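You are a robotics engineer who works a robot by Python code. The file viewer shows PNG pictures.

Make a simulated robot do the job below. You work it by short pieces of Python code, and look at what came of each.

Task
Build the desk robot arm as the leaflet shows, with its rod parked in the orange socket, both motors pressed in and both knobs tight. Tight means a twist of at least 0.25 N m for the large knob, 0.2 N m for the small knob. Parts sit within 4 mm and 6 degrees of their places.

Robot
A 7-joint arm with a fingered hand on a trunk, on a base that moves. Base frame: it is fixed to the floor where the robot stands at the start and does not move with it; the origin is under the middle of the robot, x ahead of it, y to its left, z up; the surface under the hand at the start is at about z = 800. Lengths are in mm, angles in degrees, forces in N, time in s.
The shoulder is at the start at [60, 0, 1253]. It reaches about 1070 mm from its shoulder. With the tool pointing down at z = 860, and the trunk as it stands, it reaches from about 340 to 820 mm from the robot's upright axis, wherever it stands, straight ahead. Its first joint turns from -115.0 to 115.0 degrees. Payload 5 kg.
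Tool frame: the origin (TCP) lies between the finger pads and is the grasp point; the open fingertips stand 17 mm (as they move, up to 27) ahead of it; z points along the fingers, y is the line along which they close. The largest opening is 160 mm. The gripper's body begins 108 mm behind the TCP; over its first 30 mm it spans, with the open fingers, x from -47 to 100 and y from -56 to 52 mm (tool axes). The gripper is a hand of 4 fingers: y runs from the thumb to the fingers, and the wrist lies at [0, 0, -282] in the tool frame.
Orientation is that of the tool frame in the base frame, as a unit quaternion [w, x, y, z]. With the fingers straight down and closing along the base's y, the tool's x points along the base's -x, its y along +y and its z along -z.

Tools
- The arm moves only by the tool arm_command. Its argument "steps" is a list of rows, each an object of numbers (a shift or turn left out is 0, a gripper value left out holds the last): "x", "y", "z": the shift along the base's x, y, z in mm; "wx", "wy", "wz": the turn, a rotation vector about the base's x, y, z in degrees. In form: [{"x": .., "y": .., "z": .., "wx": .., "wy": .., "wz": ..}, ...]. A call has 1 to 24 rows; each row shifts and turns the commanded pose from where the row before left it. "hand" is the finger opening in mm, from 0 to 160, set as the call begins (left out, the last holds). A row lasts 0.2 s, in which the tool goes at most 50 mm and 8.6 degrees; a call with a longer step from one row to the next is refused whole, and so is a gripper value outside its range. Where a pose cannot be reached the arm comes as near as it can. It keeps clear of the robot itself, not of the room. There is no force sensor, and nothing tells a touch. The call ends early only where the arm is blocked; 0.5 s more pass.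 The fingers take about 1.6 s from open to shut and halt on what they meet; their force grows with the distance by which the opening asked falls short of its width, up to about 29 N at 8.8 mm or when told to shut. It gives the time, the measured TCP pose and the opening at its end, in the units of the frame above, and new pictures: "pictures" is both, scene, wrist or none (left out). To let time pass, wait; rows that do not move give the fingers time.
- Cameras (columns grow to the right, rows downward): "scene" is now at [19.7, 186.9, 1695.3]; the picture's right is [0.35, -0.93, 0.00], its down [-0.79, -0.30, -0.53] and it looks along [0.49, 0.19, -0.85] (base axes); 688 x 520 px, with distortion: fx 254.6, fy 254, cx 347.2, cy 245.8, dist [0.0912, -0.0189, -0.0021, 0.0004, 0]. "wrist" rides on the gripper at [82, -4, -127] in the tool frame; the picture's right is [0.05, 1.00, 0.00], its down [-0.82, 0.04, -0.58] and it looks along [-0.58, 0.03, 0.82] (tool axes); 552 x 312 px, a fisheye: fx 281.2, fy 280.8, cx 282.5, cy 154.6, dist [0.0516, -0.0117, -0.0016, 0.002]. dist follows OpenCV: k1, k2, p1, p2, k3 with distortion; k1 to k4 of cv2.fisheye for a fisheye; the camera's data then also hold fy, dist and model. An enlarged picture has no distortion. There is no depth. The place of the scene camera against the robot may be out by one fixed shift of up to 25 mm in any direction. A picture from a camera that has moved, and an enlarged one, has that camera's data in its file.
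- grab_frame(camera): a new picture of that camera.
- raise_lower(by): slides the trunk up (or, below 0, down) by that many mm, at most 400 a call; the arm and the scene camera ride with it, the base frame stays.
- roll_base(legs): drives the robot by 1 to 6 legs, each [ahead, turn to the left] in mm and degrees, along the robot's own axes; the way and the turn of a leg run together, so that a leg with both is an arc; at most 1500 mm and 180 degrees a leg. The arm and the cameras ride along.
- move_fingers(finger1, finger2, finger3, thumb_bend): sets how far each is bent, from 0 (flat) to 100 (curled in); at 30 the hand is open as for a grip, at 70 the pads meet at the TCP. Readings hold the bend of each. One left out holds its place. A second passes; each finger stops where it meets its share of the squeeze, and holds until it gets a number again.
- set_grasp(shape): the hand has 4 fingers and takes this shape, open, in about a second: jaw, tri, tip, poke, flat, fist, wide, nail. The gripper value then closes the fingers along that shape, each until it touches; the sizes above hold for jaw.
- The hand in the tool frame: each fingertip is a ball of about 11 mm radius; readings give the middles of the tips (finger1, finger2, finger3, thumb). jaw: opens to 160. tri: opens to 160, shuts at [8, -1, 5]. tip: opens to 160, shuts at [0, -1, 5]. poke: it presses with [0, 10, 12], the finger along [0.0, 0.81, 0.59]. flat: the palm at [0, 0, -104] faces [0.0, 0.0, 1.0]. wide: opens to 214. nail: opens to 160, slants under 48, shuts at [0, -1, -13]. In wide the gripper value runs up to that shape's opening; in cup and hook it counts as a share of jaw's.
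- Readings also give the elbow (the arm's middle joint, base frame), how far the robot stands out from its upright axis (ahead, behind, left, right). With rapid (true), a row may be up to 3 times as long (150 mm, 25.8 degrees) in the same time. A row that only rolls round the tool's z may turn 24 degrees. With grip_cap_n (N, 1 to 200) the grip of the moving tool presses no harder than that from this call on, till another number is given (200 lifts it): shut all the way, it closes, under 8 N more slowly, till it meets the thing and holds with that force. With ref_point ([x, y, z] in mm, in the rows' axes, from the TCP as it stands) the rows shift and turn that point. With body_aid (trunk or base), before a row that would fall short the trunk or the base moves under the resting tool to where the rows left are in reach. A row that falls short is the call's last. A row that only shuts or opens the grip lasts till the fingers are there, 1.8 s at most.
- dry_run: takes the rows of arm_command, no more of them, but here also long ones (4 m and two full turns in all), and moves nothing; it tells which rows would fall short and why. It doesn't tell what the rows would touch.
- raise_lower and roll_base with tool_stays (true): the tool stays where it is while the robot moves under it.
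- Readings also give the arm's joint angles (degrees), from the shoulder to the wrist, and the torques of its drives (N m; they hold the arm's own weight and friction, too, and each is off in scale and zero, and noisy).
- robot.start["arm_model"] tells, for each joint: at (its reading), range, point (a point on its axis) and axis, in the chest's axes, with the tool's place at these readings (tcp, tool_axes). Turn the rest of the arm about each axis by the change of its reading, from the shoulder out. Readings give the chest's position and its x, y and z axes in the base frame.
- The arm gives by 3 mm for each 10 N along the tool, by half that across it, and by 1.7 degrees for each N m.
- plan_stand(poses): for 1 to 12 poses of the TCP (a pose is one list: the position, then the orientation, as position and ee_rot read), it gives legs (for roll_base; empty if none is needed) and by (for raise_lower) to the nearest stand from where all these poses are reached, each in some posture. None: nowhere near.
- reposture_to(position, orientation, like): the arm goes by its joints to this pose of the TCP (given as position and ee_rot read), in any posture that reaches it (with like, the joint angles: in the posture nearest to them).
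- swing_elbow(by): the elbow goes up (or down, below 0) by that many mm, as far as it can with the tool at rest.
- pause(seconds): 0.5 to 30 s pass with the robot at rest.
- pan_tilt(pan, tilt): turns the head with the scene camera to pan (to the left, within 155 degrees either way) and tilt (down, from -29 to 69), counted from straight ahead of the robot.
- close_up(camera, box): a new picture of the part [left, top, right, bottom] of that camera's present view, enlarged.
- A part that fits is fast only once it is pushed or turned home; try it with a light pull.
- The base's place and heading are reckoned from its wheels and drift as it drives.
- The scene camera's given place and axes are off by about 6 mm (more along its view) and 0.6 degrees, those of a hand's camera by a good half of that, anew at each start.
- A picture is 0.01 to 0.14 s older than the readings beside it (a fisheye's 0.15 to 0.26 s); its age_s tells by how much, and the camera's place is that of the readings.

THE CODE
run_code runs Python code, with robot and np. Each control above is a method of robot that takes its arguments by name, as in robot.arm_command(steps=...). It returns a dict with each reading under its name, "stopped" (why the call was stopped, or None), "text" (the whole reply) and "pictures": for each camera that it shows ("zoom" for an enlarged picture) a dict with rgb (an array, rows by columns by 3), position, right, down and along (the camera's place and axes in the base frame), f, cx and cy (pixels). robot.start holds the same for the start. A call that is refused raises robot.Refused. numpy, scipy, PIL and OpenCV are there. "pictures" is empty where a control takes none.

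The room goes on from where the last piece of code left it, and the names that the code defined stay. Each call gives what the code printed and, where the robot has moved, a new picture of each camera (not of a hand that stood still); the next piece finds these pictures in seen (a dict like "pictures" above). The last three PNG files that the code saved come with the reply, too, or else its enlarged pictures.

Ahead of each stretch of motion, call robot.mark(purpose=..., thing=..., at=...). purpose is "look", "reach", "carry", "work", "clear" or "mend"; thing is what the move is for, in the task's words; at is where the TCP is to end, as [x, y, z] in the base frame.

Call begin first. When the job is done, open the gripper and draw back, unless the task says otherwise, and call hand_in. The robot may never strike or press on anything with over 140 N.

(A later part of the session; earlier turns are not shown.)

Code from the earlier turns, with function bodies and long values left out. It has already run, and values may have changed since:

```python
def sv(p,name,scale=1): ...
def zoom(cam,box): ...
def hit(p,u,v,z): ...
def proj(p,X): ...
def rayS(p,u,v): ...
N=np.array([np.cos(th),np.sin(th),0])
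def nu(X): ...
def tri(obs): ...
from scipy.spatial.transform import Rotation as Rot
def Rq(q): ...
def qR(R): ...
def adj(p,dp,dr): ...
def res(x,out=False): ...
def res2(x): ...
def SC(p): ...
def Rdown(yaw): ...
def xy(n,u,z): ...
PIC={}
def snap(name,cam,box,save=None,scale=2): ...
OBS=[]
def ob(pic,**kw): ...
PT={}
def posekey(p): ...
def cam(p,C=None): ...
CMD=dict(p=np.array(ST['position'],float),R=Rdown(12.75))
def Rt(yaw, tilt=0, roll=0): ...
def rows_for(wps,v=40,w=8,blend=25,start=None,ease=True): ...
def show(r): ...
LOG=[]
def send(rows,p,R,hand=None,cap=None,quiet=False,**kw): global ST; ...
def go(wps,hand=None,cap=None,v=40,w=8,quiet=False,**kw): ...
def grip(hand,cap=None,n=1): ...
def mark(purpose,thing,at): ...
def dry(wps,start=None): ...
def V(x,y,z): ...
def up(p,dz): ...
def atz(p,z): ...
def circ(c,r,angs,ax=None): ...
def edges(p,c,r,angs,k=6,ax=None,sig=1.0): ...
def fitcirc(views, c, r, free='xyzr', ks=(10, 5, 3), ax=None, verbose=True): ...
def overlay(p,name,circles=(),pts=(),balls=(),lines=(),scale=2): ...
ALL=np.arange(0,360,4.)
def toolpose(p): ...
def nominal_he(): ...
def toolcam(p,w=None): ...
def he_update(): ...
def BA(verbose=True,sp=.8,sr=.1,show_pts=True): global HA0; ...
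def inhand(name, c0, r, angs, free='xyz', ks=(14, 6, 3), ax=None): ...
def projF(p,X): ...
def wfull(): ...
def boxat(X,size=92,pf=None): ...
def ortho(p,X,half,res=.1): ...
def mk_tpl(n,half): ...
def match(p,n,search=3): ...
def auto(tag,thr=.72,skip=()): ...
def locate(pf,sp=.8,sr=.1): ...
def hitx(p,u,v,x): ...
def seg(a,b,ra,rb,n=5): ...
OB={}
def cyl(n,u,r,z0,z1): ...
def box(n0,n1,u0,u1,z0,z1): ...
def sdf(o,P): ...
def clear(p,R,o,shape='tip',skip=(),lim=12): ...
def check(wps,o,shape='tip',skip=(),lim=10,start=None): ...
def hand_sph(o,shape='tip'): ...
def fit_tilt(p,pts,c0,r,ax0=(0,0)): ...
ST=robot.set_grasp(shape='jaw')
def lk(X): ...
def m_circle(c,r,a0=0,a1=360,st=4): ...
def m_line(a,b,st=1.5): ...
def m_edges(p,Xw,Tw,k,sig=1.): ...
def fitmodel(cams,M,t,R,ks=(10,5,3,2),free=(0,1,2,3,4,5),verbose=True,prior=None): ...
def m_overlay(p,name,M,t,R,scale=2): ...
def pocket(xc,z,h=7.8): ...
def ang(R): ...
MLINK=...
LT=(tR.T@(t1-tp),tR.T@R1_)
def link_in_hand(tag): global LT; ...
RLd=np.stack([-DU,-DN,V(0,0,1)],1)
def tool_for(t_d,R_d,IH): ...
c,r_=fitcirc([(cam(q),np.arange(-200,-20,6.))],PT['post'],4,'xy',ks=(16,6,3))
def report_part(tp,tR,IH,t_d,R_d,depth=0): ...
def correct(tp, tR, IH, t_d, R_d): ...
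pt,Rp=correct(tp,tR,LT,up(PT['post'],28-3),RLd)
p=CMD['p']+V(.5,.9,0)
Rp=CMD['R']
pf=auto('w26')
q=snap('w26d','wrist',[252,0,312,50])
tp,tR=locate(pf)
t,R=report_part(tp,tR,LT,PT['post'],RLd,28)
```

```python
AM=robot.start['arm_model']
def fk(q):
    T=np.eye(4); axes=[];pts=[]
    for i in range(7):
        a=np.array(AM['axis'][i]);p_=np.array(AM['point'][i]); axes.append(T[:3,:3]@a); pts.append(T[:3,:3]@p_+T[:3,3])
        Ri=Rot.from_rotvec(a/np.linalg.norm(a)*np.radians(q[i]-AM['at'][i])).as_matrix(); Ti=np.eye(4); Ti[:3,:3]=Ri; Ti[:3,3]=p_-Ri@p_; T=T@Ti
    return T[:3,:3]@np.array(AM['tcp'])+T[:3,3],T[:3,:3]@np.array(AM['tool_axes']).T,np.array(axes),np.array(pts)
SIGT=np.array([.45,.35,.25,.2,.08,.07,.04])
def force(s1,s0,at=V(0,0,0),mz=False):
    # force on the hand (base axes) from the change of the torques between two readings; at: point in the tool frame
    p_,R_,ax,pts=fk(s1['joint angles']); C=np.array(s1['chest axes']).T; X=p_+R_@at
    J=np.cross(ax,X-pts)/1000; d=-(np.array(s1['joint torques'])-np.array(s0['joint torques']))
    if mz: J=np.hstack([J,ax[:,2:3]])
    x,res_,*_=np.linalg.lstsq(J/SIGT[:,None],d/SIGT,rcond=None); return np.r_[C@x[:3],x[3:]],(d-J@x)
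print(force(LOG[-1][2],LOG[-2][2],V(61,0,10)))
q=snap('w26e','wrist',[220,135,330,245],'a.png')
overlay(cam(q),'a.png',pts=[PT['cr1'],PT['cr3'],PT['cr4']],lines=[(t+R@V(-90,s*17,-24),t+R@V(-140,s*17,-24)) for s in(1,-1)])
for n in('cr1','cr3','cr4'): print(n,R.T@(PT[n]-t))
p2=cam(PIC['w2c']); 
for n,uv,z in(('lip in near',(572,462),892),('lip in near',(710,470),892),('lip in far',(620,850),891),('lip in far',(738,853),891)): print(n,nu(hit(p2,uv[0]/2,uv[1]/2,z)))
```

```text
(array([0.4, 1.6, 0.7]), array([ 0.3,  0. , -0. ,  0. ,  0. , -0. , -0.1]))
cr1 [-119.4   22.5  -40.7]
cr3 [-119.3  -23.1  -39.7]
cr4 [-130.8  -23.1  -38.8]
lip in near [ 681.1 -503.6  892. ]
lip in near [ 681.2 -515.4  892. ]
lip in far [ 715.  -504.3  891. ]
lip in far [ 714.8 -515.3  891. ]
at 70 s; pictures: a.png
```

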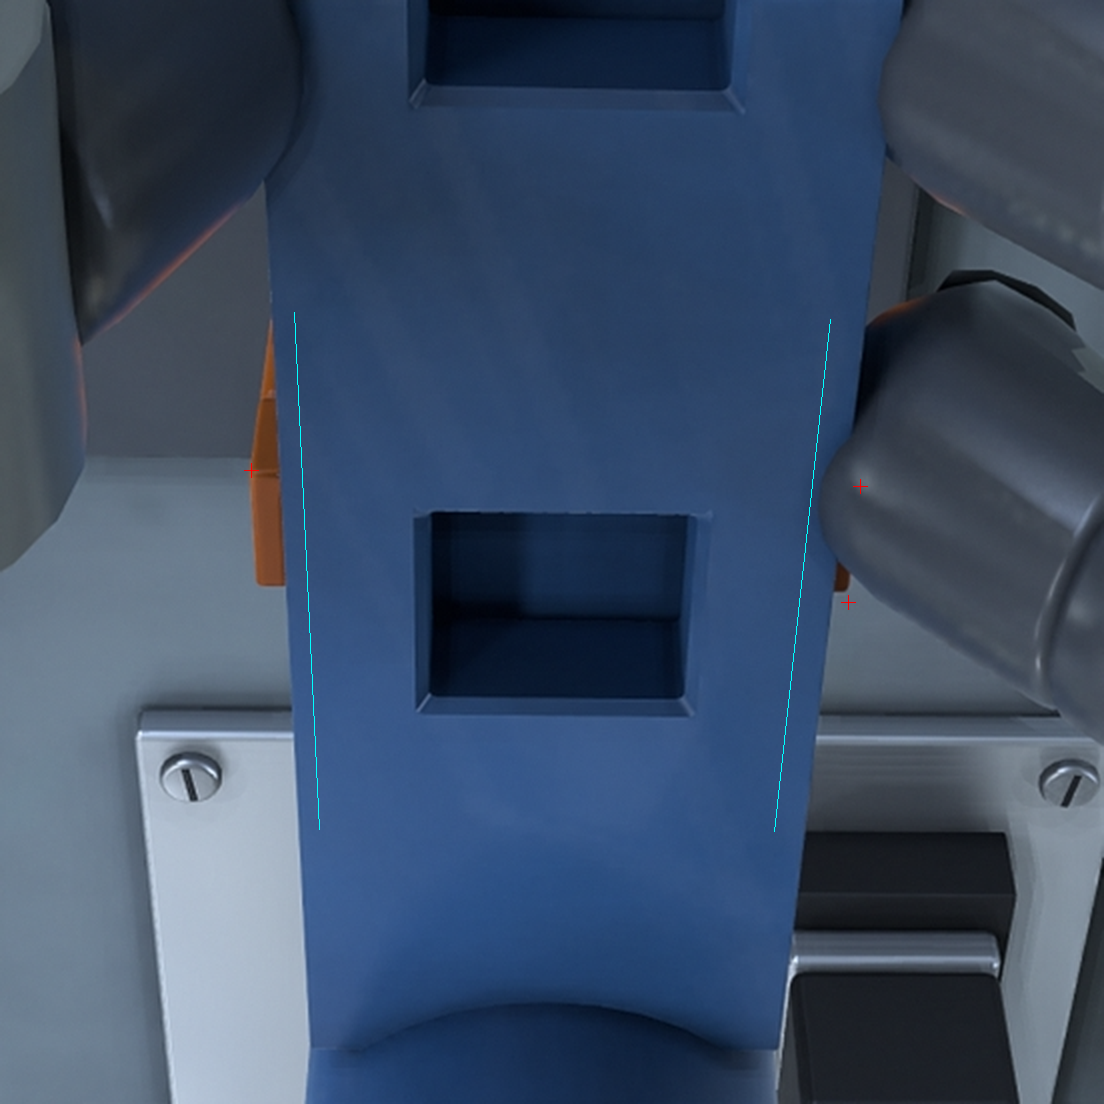

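```python
Rmid=Rot.from_rotvec(Rot.from_matrix(RLd@R.T).as_rotvec()*.8).as_matrix()@R
pt,Rp=correct(tp,tR,LT,atz(t+V(.2,.1,0),912.6),Rmid); print(pt-CMD['p'])
s0=LOG[-2][2]
r=go([(atz(pt,CMD['p'][2]-4),Rp,4),(up(pt,5),Rp,5),(pt,Rp,2.5)])
print(force(ST,s0,V(61,0,10)))
cs=link_in_hand('w27'); pf=auto('w27'); tp,tR=locate(pf); t,R=report_part(tp,tR,LT,PT['post'],RLd,28); print(t)
sv(PIC['w27a'],'a.png',2); q=snap('w27e','wrist',[220,150,330,260],'b.png')
```

```text
[  0.2  -0.1 -23.6]
t 71.3 stop None pos [544.6, 721.9, 902.0] nu [ 700.08 -572.38] err [0.65 1.79 0.67] rot err [0.34 0.13 0.03] open 29.0
  tips [[29.9, 25.8, 6.2], [0.1, 24.9, 7.7], [-30.0, 25.5, 6.0], [0.0, -27.5, 3.7]] 
  q [-62.1, 48.8, -33.3, 108.4, 30.6, 41.0, -7.2] tq [3.63, -19.55, -5.11, -3.23, -0.89, -0.48, -0.02] chest z 1253.0
(array([-1.4,  3.4,  4.1]), array([-0.8,  0.4, -0.4, -0.1,  0. ,  0. , -0. ]))
hub in tool [61.33, -0.87, -13.6] rot in tool [1.05, 1.82, -0.51]
w27 [('tFL', 0.74), ('tBL', 0.8), ('m1', 0.97), ('m2', 0.96), ('lTL', 1.0), ('lTR', 1.0), ('lBL', 1.0), ('lBR', 1.0)]
locate [0.8, -0.2, 0.55, -0.08, -0.01, 0.11] rms 0.97 tool [544.6 721.8 902.7] tool-cmd [0.6 1.7 1.3] rot [0.22, 0.07, 0.06]
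part err top [-0.47, -0.15, -12.9] bottom [-0.39, -0.05, -40.9] rot [0.2, -0.16, 0.15]
[530.1 781.8 914.5]
at 71 s; pictures: scene, wrist, a.png, b.png
```

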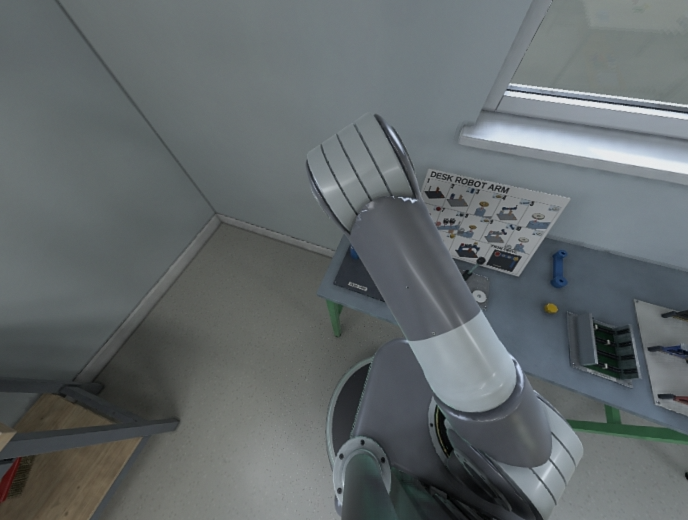

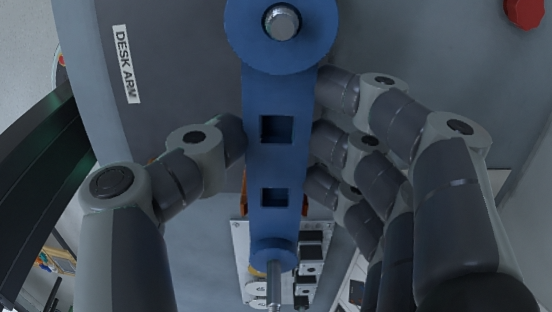

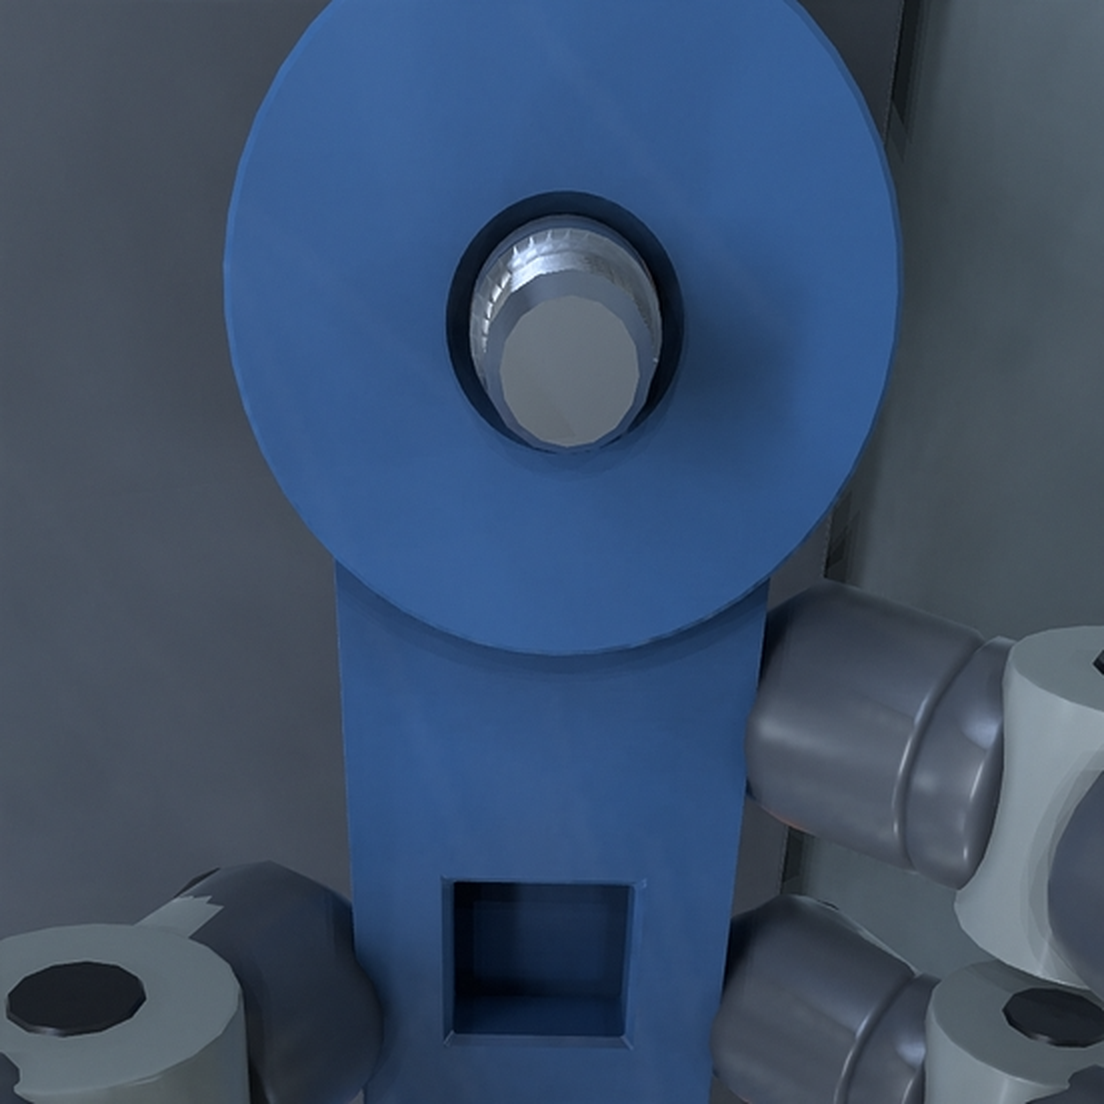

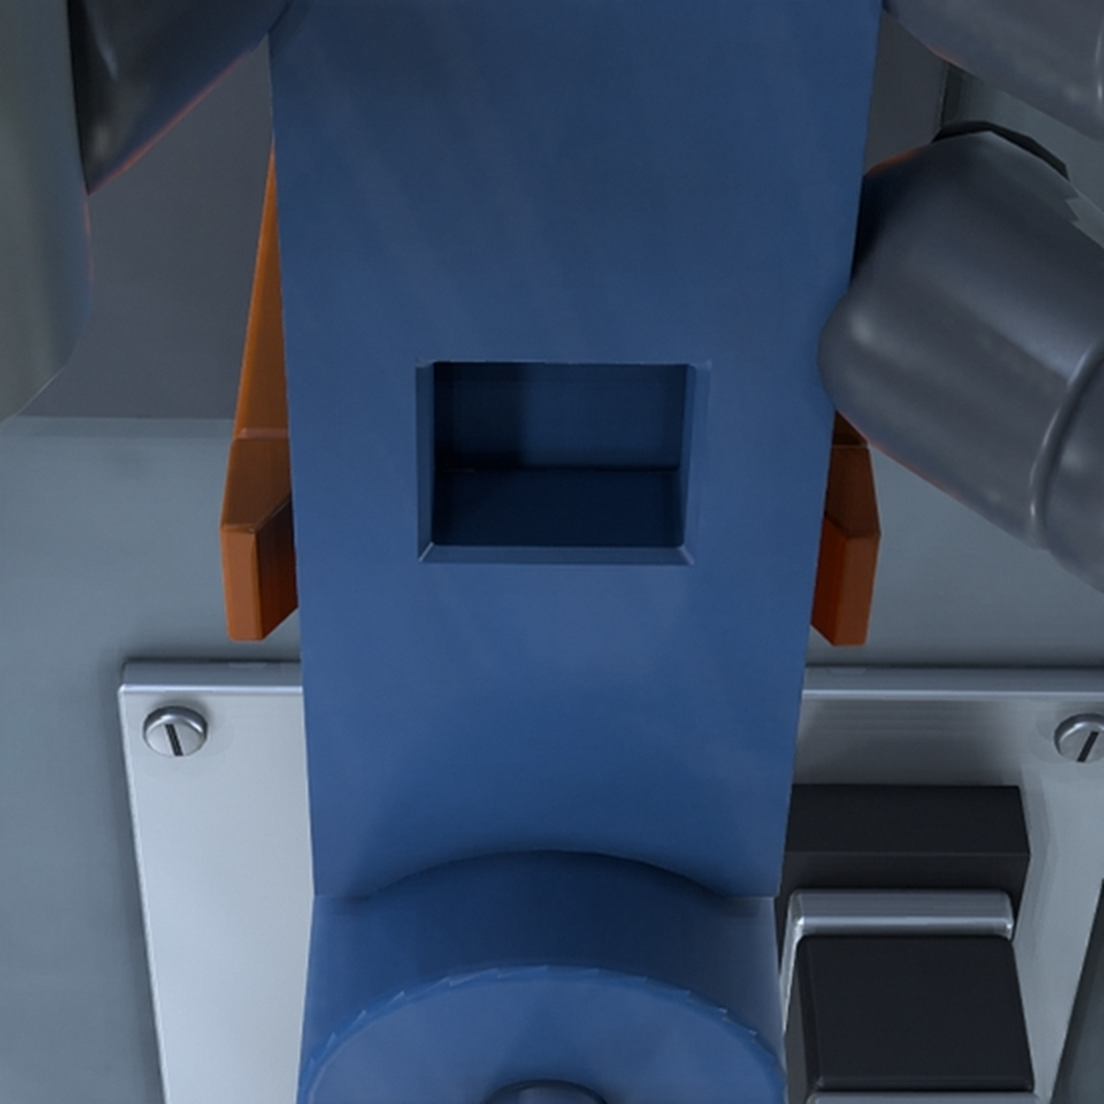

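```python
ob('w27a',post=(571,370)); 
for k in ['link','pin']: OB.pop(k,None)
OBS[:]=[o for o in OBS if not(o[1] in('hub','pin') and PIC[o[0]]['st']['time_s']>59)]
LINKT=(t.copy(),R.copy())
def setobs():
    g=lambda n: nu(PT[n])
    OB.update(table=box(495,1035,-715,560,770,802),plate=box(554,740,-674,-443,802,812),tray=box(644,772,-391,-144,802,807),post=cyl(*g('post')[:2],6,812,927.4),column=cyl(*g('post')[:2],22,812,914),
      cradle=box(675,722,-516,-503,812,896),sock=cyl(*g('sock')[:2],16,812,840),block=box(723,763,-374,-273,807,817),holder=cyl(*g('rod')[:2],12.5,807,851),rod=cyl(*g('rod')[:2],5,851,932),rodhead=cyl(*g('rod')[:2],10.5,931,951.5),
      link=box(682,717,-634,-474,888,904),boss=cyl(698.4,-474,18,886,914),pin=cyl(698.4,-474,5,914,957))
    for n in('m1','m2'): OB[n]=box(g(n)[0]-15,g(n)[0]+15,g(n)[1]-15,g(n)[1]+15,817,852.5)
    for n,pg,r_,z in(('brassS','peg2',18,820),('whiteL','peg3',26,822),('whiteS','peg4',22,822)): OB[n]=cyl(*g(pg)[:2],r_,817,z)
    for n in('peg1','peg2','peg3','peg4'): OB[n]=cyl(*g(n)[:2],6,807,823); OB[n+'s']=cyl(*g(n)[:2],10,807,817)
setobs()
c=PT['peg3']; out=[]
for tilt in(0,6,10,14):
  for y in range(-300,60,5):
    R_=Rt(y,tilt); p_=atz(c,818.3)-R_@V(0,0,5.5)
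    d={}
    for dz in(0,15,30,60): 
        for k,v in clear(up(p_,dz),R_,60,skip=('tray','whiteL','peg3','peg3s'),lim=20).items(): d[k]=min(v,d.get(k,99))
    d={k:v for k,v in d.items() if not(k[1]=='table' and k[0] in('thumb','f2'))}
    out.append((min(d.values()) if d else 20,tilt,y,sorted(d.items(),key=lambda kv:kv[1])[:4]))
for o in sorted(out,key=lambda o:-o[0])[:22]: print(o)
```

```text
(1.1, 10, 40, [(('f1', 'table'), 1.1), (('body', 'rodhead'), 2.1), (('thumb', 'whiteS'), 4.1), (('f2', 'brassS'), 9.1)])
(0.3, 10, 35, [(('thumb', 'whiteS'), 0.3), (('f1', 'table'), 1.1), (('body', 'rodhead'), 5.4), (('f2', 'brassS'), 5.6)])
(-0.8, 10, 45, [(('body', 'rodhead'), -0.8), (('f1', 'table'), 1.1), (('thumb', 'whiteS'), 8.0), (('body', 'rod'), 10.1)])
(-1.0, 14, -300, [(('f1', 'table'), -1.0), (('body', 'rodhead'), -1.0), (('thumb', 'holder'), -0.1), (('thumb', 'rod'), 7.4)])
(-1.0, 14, 35, [(('f1', 'table'), -1.0), (('thumb', 'whiteS'), -0.2), (('f2', 'brassS'), 5.6), (('thumb', 'peg4s'), 12.7)])
(-1.0, 14, 40, [(('f1', 'table'), -1.0), (('thumb', 'whiteS'), 3.6), (('f2', 'brassS'), 9.1), (('body', 'rodhead'), 10.9)])
(-1.0, 14, 45, [(('f1', 'table'), -1.0), (('thumb', 'whiteS'), 7.5), (('body', 'rodhead'), 7.5), (('thumb', 'holder'), 10.8)])
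(-1.0, 14, 50, [(('f1', 'table'), -1.0), (('body', 'rodhead'), 4.4), (('thumb', 'holder'), 7.2), (('thumb', 'whiteS'), 11.4)])
(-1.0, 14, 55, [(('f1', 'table'), -1.0), (('body', 'rodhead'), 1.5), (('thumb', 'holder'), 3.7), (('thumb', 'rod'), 11.2)])
(-2.9, 6, 30, [(('thumb', 'whiteS'), -2.9), (('body', 'rodhead'), -0.1), (('f2', 'brassS'), 1.7), (('f1', 'table'), 3.2)])
(-3.2, 10, 50, [(('body', 'rodhead'), -3.2), (('f1', 'table'), 1.1), (('thumb', 'holder'), 7.0), (('body', 'rod'), 8.2)])
(-3.4, 10, 30, [(('thumb', 'whiteS'), -3.4), (('f1', 'table'), 1.1), (('f2', 'brassS'), 2.0), (('body', 'rodhead'), 8.9)])
(-3.5, 6, 35, [(('body', 'rodhead'), -3.5), (('thumb', 'whiteS'), 0.8), (('f1', 'table'), 3.2), (('f2', 'brassS'), 5.6)])
(-3.9, 14, 30, [(('thumb', 'whiteS'), -3.9), (('f1', 'table'), -1.0), (('f2', 'brassS'), 2.1), (('thumb', 'peg4s'), 9.1)])
(-4.2, 0, -220, [(('body', 'rodhead'), -4.2), (('thumb', 'm2'), -3.8), (('cam', 'rodhead'), -2.7), (('thumb', 'block'), 2.6)])
(-4.7, 14, -295, [(('thumb', 'holder'), -4.7), (('body', 'rodhead'), -2.9), (('f1', 'table'), -1.0), (('thumb', 'rodhead'), 2.3)])
(-5.0, 10, 55, [(('body', 'rodhead'), -5.0), (('f1', 'table'), 1.1), (('thumb', 'holder'), 3.0), (('body', 'rod'), 6.9)])
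(-5.9, 10, -300, [(('body', 'rodhead'), -5.9), (('thumb', 'holder'), -1.7), (('f1', 'table'), 1.1), (('thumb', 'rodhead'), 4.3)])
(-6.2, 6, 25, [(('thumb', 'whiteS'), -6.2), (('f2', 'brassS'), -2.1), (('f3', 'peg1s'), 2.3), (('f1', 'table'), 3.2)])
(-6.3, 6, 40, [(('body', 'rodhead'), -6.3), (('f1', 'table'), 3.2), (('thumb', 'whiteS'), 4.7), (('body', 'rod'), 5.2)])
(-6.3, 10, -295, [(('thumb', 'holder'), -6.3), (('body', 'rodhead'), -5.8), (('thumb', 'rodhead'), -1.2), (('f1', 'table'), 1.1)])
(-6.7, 10, 25, [(('thumb', 'whiteS'), -6.7), (('f2', 'brassS'), -1.9), (('f1', 'table'), 1.1), (('f3', 'peg1s'), 3.8)])
at 71 s; pictures: none, as the robot has not moved
```

```python
c=PT['peg3']; RW=Rt(42,13); gW=atz(c,818.3)-RW@V(0,0,5.5); p=CMD['p']
W=[(atz(p,975),CMD['R'],30),(xy(640,-480,1000),Rt(-50,4)),(xy(610,-320,980),Rt(15,10)),(up(gW,85)-N*25,RW),(up(gW,32),RW,18)]
dry(W+[(gW,RW)])
check(W[:1],160); check(W[1:],70,start=W[0][:2])
```

```text
every row is in reach
fingertips at the last pose, as now bent (base frame): [[567.0, 385.0, 811.0], [583.0, 409.0, 816.0], [600.0, 433.0, 824.0], [626.0, 379.0, 819.0]]
clearance {}
clearance {}
at 71 s; pictures: scene, wrist
```

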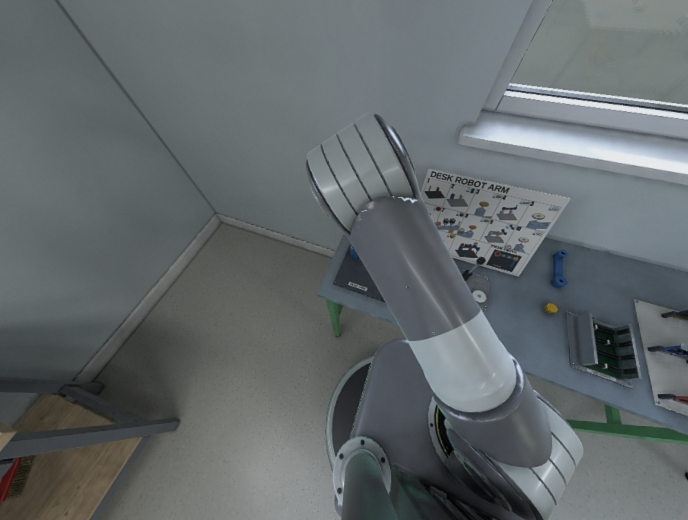

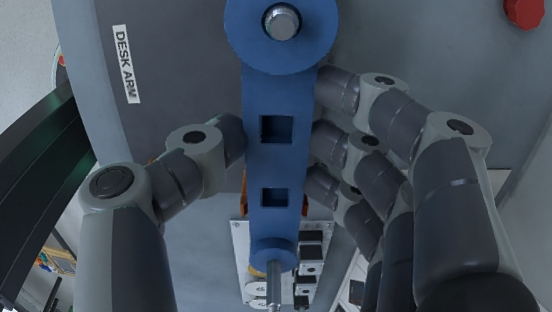

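```python
mark('clear','long blue link',atz(p,975))
ST=robot.set_grasp(shape='tip')
snap('w28a','wrist',[190,0,370,130]); snap('w28b','wrist',[217,202,327,312]); snap('w28c','wrist',[220,105,335,220]); pf=auto('w28'); tp,tR=locate(pf)
LINKT=fitmodel([cam(PIC['w28'+k]) for k in 'abc'],MLINK,*LINKT,ks=(20,10,5,3,2)); print(LINKT[0]-PT['post'],LINKT[1][:,2]*57.3,ang(LINKT[1]))
mark('reach','large white disc',gW)
W=[(w[0]-V(.8,1.5,0),)+tuple(w[1:]) for w in W]; W[0]=(atz(p,975),CMD['R'],30)
print(len(rows_for(W,45,8.5)[0]))
r=go(W,hand=61,v=45,w=8.5)
pf=auto('w29'); tp,tR=locate(pf)
snap('w29a','wrist',boxat(c,130,pf),'a.png')
```

```text
w28 [('tFL', 0.74), ('tBL', 0.81), ('m1', 0.97), ('m2', 0.95), ('lTL', 1.0), ('lTR', 1.0), ('lBL', 1.0), ('lBR', 1.0)]
locate [0.51, -1.42, 0.45, -0.03, -0.0, 0.1] rms 1.03 tool [545.6 719.4 901. ] tool-cmd [ 1.6 -0.8 -0.4] rot [-0.0, 0.05, -0.06]
fit med 0.41 n 222 t [530.04, 781.3, 913.05] rot [-0.26, 0.03, 103.23]
[ -0.5  -0.6 -14.3] [-0.2  0.2 57.3] 89.53056623699734
22
t 77.4 stop None pos [601.1, 392.8, 854.1] nu [ 677.03 -239.26] err [-1.32  1.41 -1.56] rot err [ 0.02  0.05 -0.3 ] open 60.6
  tips [[29.8, 123.4, -13.2], [0.0, 40.8, 6.2], [-30.1, 123.4, -14.9], [-1.1, -42.9, 4.0]] 
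  q [29.5, 43.3, 16.7, 131.5, -2.2, 0.0, -148.2] tq [-0.74, -19.5, 2.69, -2.88, 0.14, -0.25, 0.09] chest z 1252.3
w29 [('m1', 0.93), ('m2', 0.94), ('peg4', 0.75)]
locate [2.01, -0.59, -0.19, -0.07, -0.01, 0.12] rms 0.32 tool [601.9 394.  855.4] tool-cmd [-0.5  2.6 -0.2] rot [0.12, 0.06, -0.19]
at 77 s; pictures: scene, wrist, a.png
```

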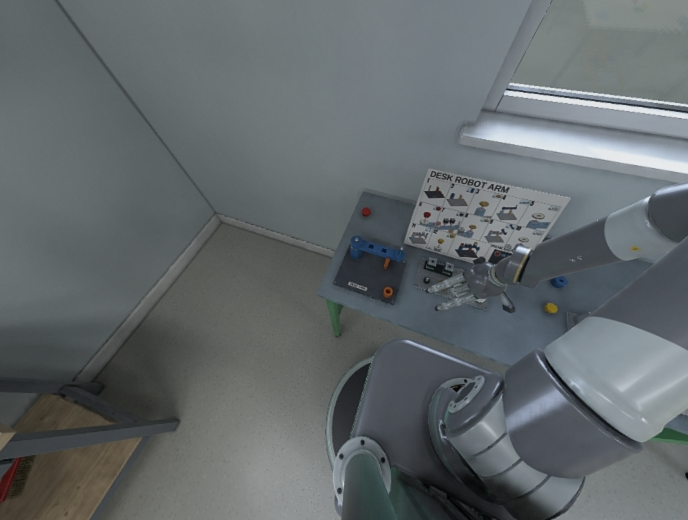

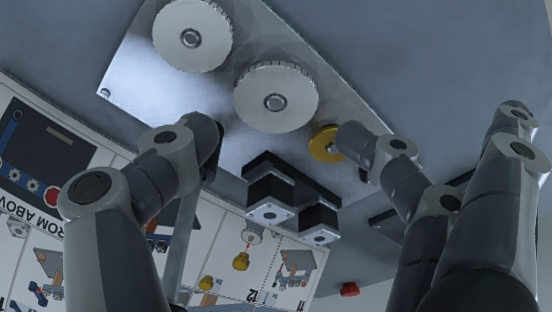

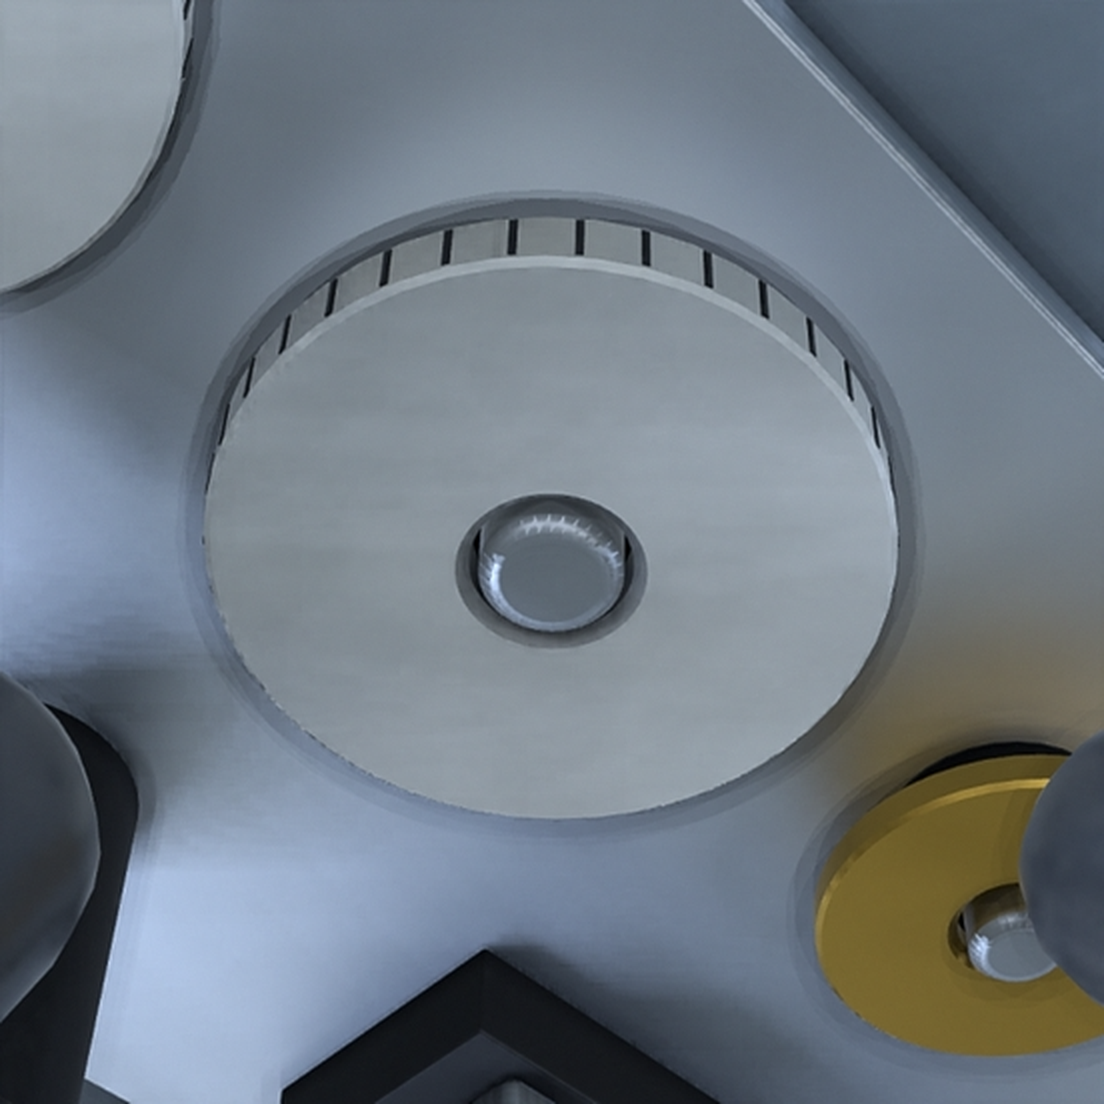

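```python
ob('w29a',peg3=(552,577)); tp,tR=locate(pf)
cw,rw=fitcirc([(cam(PIC['w29a']),np.arange(42-85,42+86,4.))],atz(PT['peg3'],821.6),25.8,'xyr')
gp=atz(cw,818.1)-tR@V(0,0.0,5.5); d=gp-tp; print(d)
p=CMD['p']+d
r=go([(up(p,10),RW,12),(p,RW,4)])
pf=auto('w30'); snap('w30a','wrist',[195,65,365,215],'a.png'); tp,tR=locate(pf)
ct,_=inhand('w30a',tR.T@(cw-tp),rw,np.arange(42-85,42+86,4.)); print('disc in tool',ct, 'height over tip line',(tR@(ct-V(0,0,5.5)))[2]); print(force(ST,LOG[-2][2]))
```

```text
locate [1.83, -0.55, 0.12, -0.18, 0.04, 0.05] rms 0.95 tool [601.7 394.  855.7] tool-cmd [-0.7  2.6  0.1] rot [0.01, 0.11, -0.26]
circle [604.34, 394.09, 821.6] nu [680.48, -239.75] r 25.76 med res 0.18 n 43
[  1.9  -1.  -32.3]
t 78.5 stop None pos [605.3, 391.0, 824.4] nu [ 680.68 -236.52] err [0.95 0.57 1.02] rot err [-0.03 -0.11 -0.31] open 60.6
  tips [[29.8, 123.4, -13.2], [0.0, 40.8, 6.2], [-30.1, 123.4, -14.9], [-1.1, -42.9, 4.0]] 
  q [28.5, 48.3, 15.3, 129.1, -2.7, -3.1, -147.3] tq [-0.39, -18.29, 2.23, -2.06, 0.05, -0.17, 0.08] chest z 1252.4
w30 []
locate [0.0, 0.0, 0.0, 0.0, 0.0, 0.0] rms None tool [605.  391.5 825. ] tool-cmd [0.7 1.1 1.6] rot [0.01, -0.08, -0.35]
disc in tool [-0.5  2.3  6.6] height over tip line -0.9219046114183745
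(array([0.4, 0.2, 2.8]), array([-0.3,  0. , -0. , -0.3,  0.1,  0.1,  0. ]))
at 79 s; pictures: scene, wrist, a.png
```

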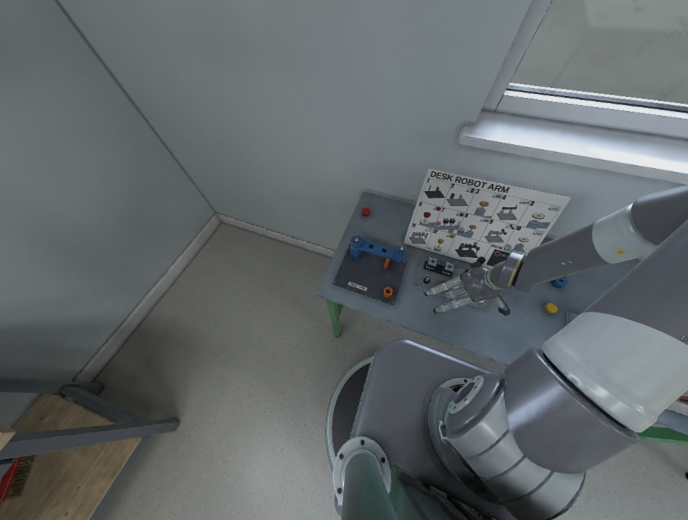

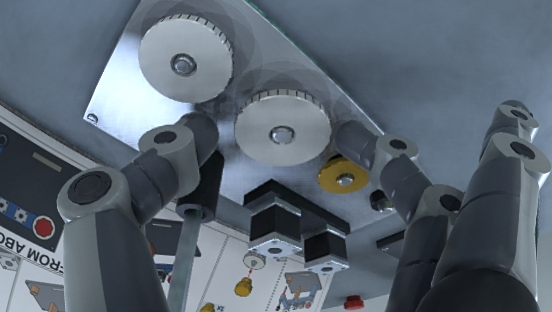

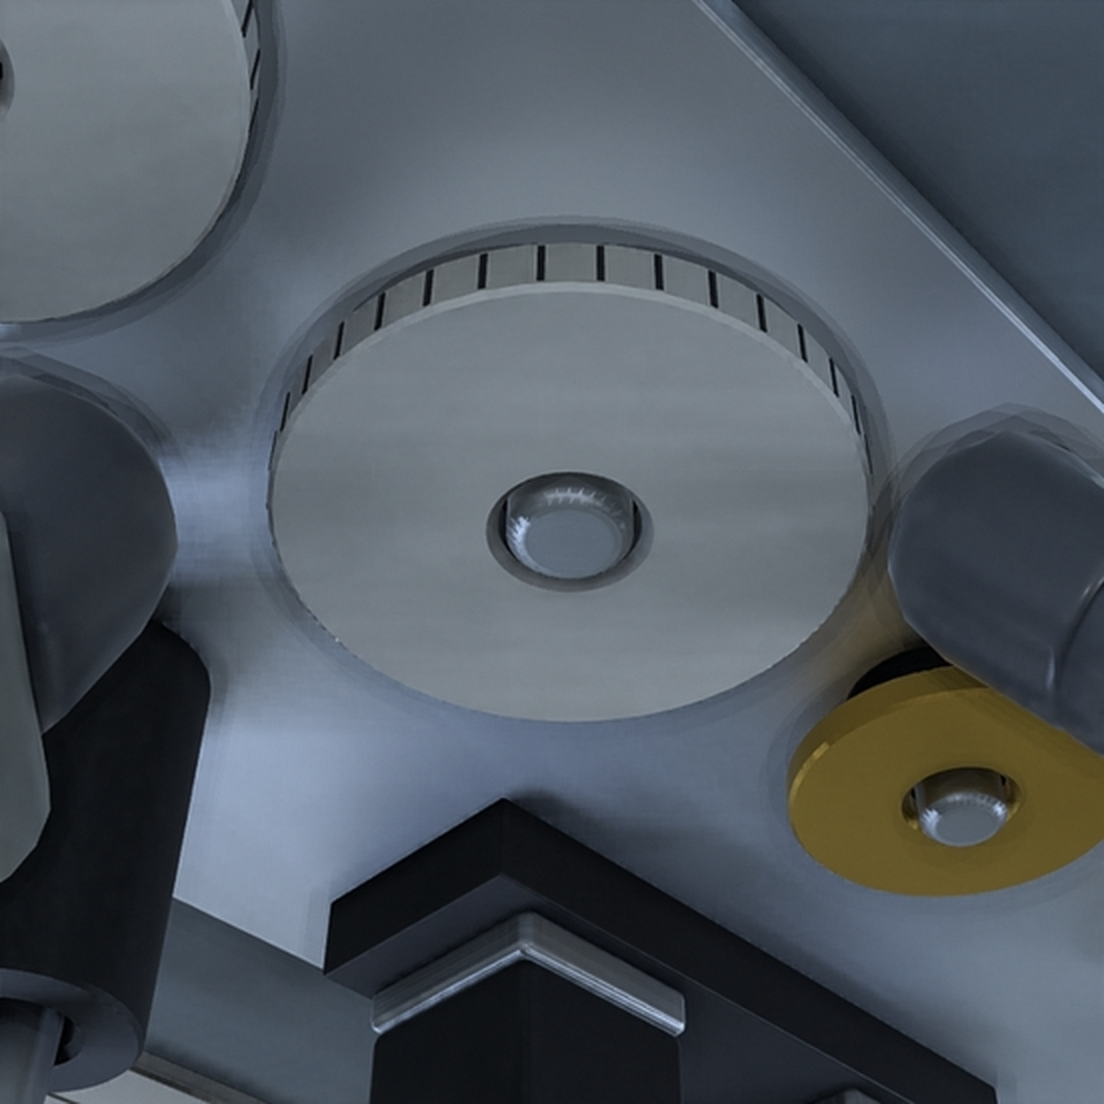

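```python
ob('w30a',peg3=(571,544),peg2=(966,823))
q=snap('w30b','wrist',[245,200,355,290],'b.png'); q2=snap('w30c','wrist',[140,10,240,110],'c.png')
for n in('m1','m2'):
    c2,_=fitcirc([(cam(q),ALL)],PT[n],5,'xy',ks=(14,6,3)); OBS.append(('w30b',n,*proj(cam(q),c2)))
c2,r2=fitcirc([(cam(q2),np.arange(42-85,42+86,4.))],atz(PT['peg4'],821.6),21.75,'xy',ks=(14,6,3))
tp,tR=locate(pf)
c3,r3=fitcirc([(cam(PIC['w30a']),np.arange(42-85,42+86,4.))],cw,25.8,'xyr'); print(tR.T@(c3-tp),(tR@(tR.T@(c3-tp)-V(0,0,5.5))))
overlay(cam(PIC['w30a']),'a.png',[(c3,r3),(up(c3,-4.5),r3)],balls=[(tp+tR@np.array(ST['fingertips'][i]),r_) for i,r_ in((1,10),(3,12))])
```

```text
circle [635.84, 513.39, 852.06] nu [739.34, -348.19] r 5.00 med res 0.66 n 90
circle [648.85, 456.67, 852.15] nu [738.54, -290.0] r 5.00 med res 0.69 n 90
circle [616.03, 332.34, 821.6] nu [677.22, -176.99] r 21.75 med res 0.33 n 41
locate [0.27, 0.08, 2.04, 0.04, -0.1, -0.02] rms 0.77 tool [605.3 391.6 827. ] tool-cmd [1.  1.2 3.7] rot [0.05, -0.18, -0.36]
circle [604.2, 393.89, 821.6] nu [680.3, -239.59] r 25.55 med res 0.15 n 43
[0.  2.2 5.6] [-1.8  1.3 -0.1]
at 79 s; pictures: b.png, c.png, a.png
```

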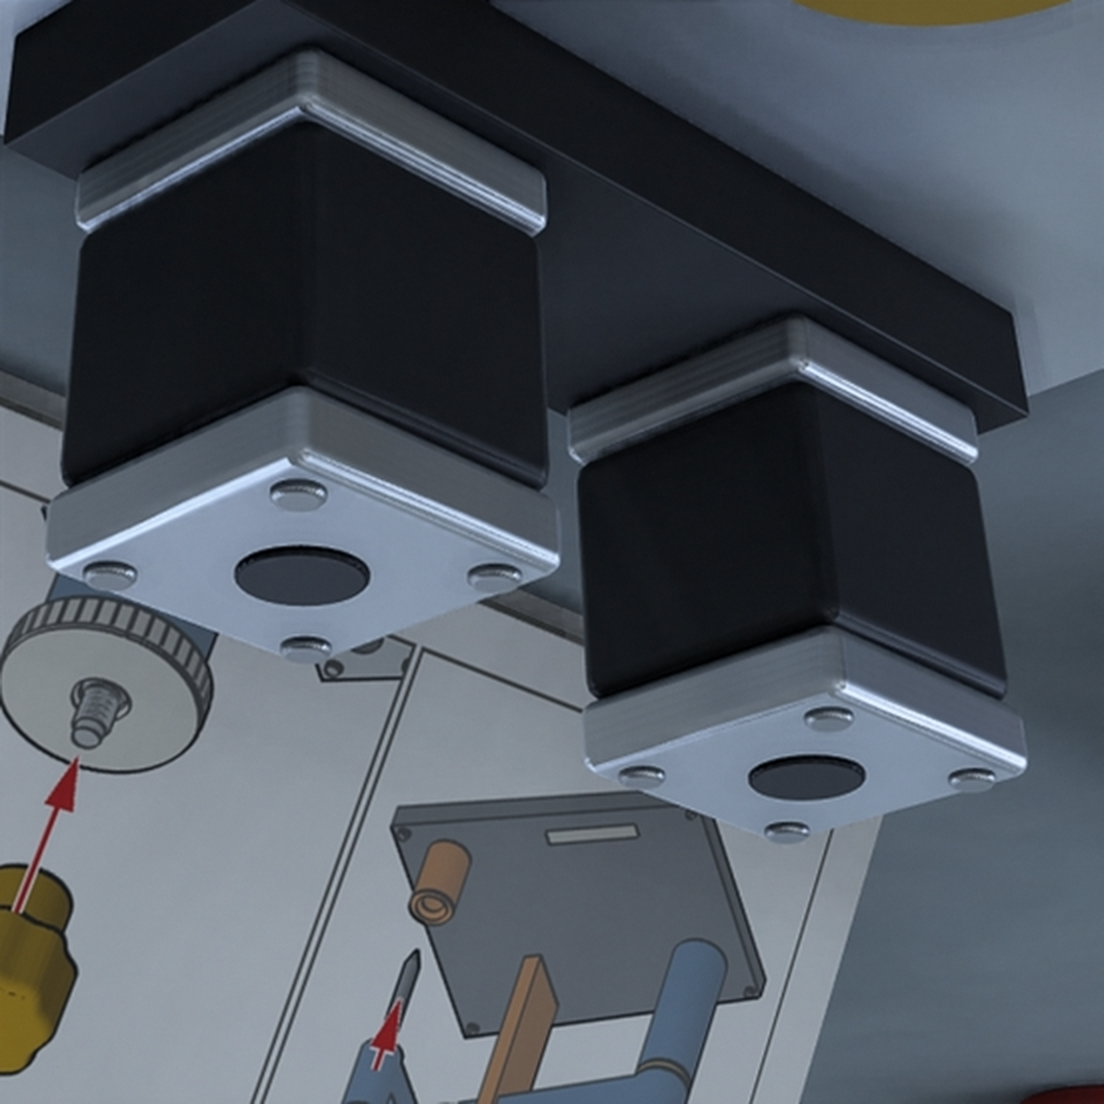

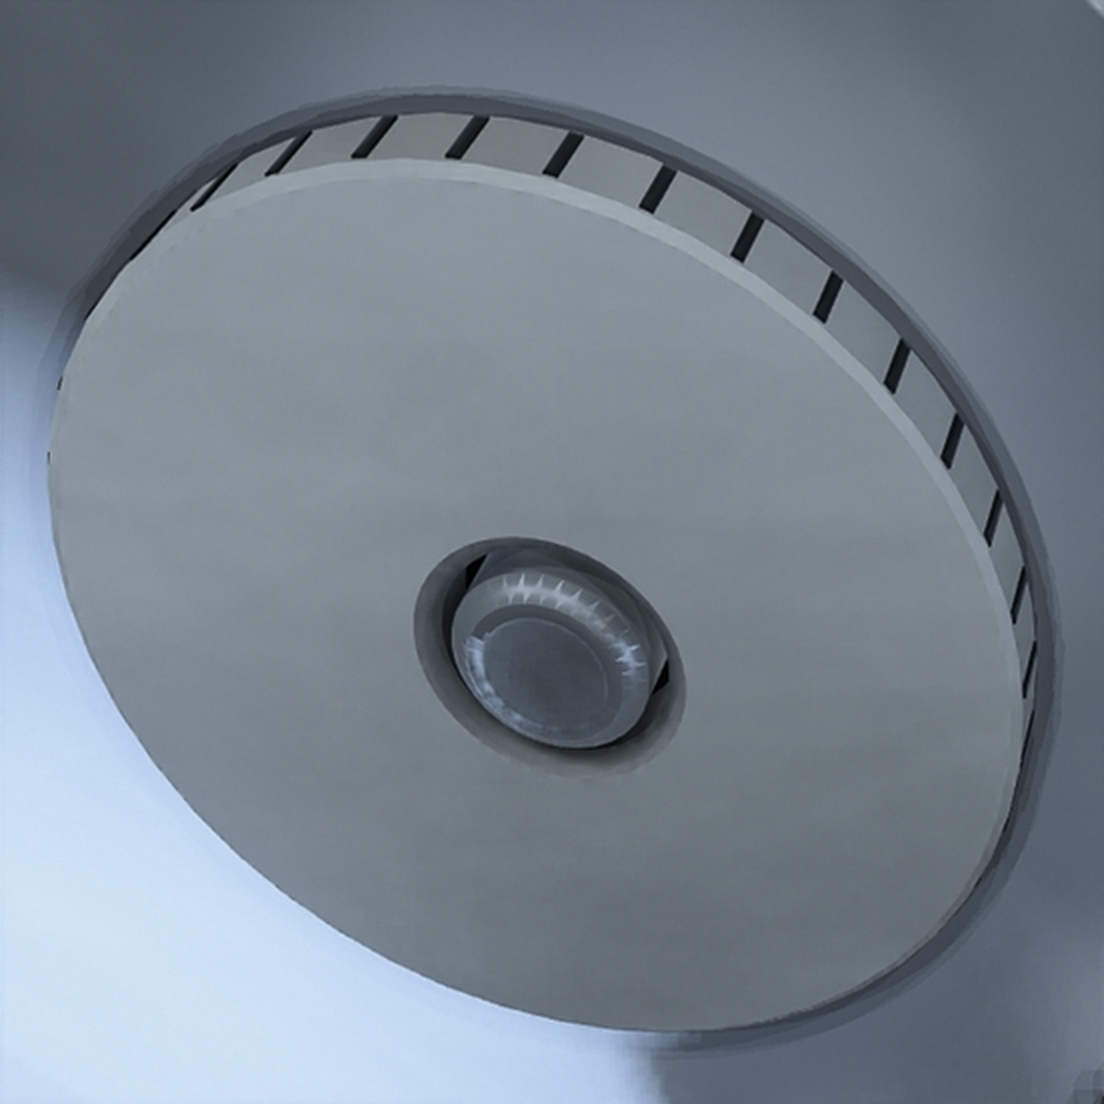

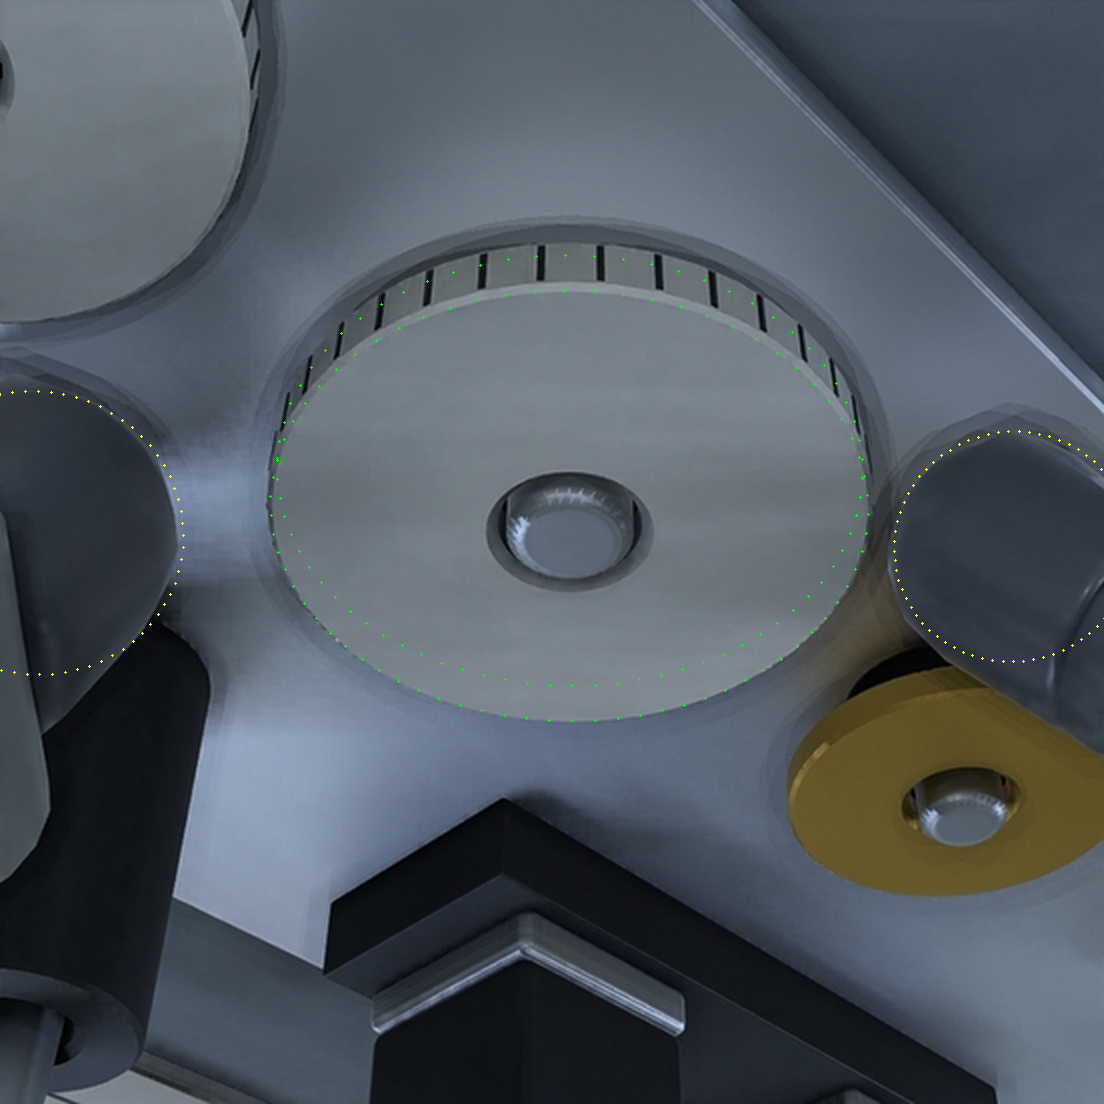

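```python
ob('w30b',m2=(302,578),m1=(806,780)); ob('w30c',peg4=(549,678))
tp,tR=locate(pf)
for o in OBS:
    if o[0].startswith('w30'): print(o[1],(proj(cam(PIC[o[0]]),PT[o[1]])-np.array(o[2:]))*2)
c3,r3=fitcirc([(cam(PIC['w30a']),np.arange(42-85,42+86,4.))],cw,25.8,'xyr'); print(tR.T@(c3-tp),(tR@(tR.T@(c3-tp)-V(0,0,5.5))))
print(clear(tp,tR,60.6))
snap('s30a','scene',[420,235,535,321],'a.png'); snap('w30d','wrist',[130,150,290,312],'b.png')
```

```text
locate [0.23, 0.05, 1.96, 0.01, -0.03, -0.02] rms 0.66 tool [605.3 391.6 827. ] tool-cmd [0.9 1.1 3.6] rot [0.02, -0.12, -0.37]
peg3 [0.6 1.3]
peg2 [-1.4 -0.4]
m2 [-0.3  0.6]
m1 [ 1.1 -0.3]
peg4 [-0.  -0.8]
circle [604.08, 393.76, 821.6] nu [680.15, -239.49] r 25.54 med res 0.14 n 43
[0.1 2.2 5.5] [-1.9  1.2 -0. ]
{('thumb', 'table'): 8.1, ('thumb', 'tray'): 3.1, ('thumb', 'whiteL'): 6.8, ('thumb', 'whiteS'): 6.1, ('f2', 'table'): 8.1, ('f2', 'tray'): 3.1, ('f2', 'brassS'): 10.4, ('f2', 'whiteL'): 1.9, ('f1', 'table'): 2.6, ('f3', 'tray'): 11.4, ('body', 'rodhead'): 7.1}
at 79 s; pictures: a.png, b.png
```

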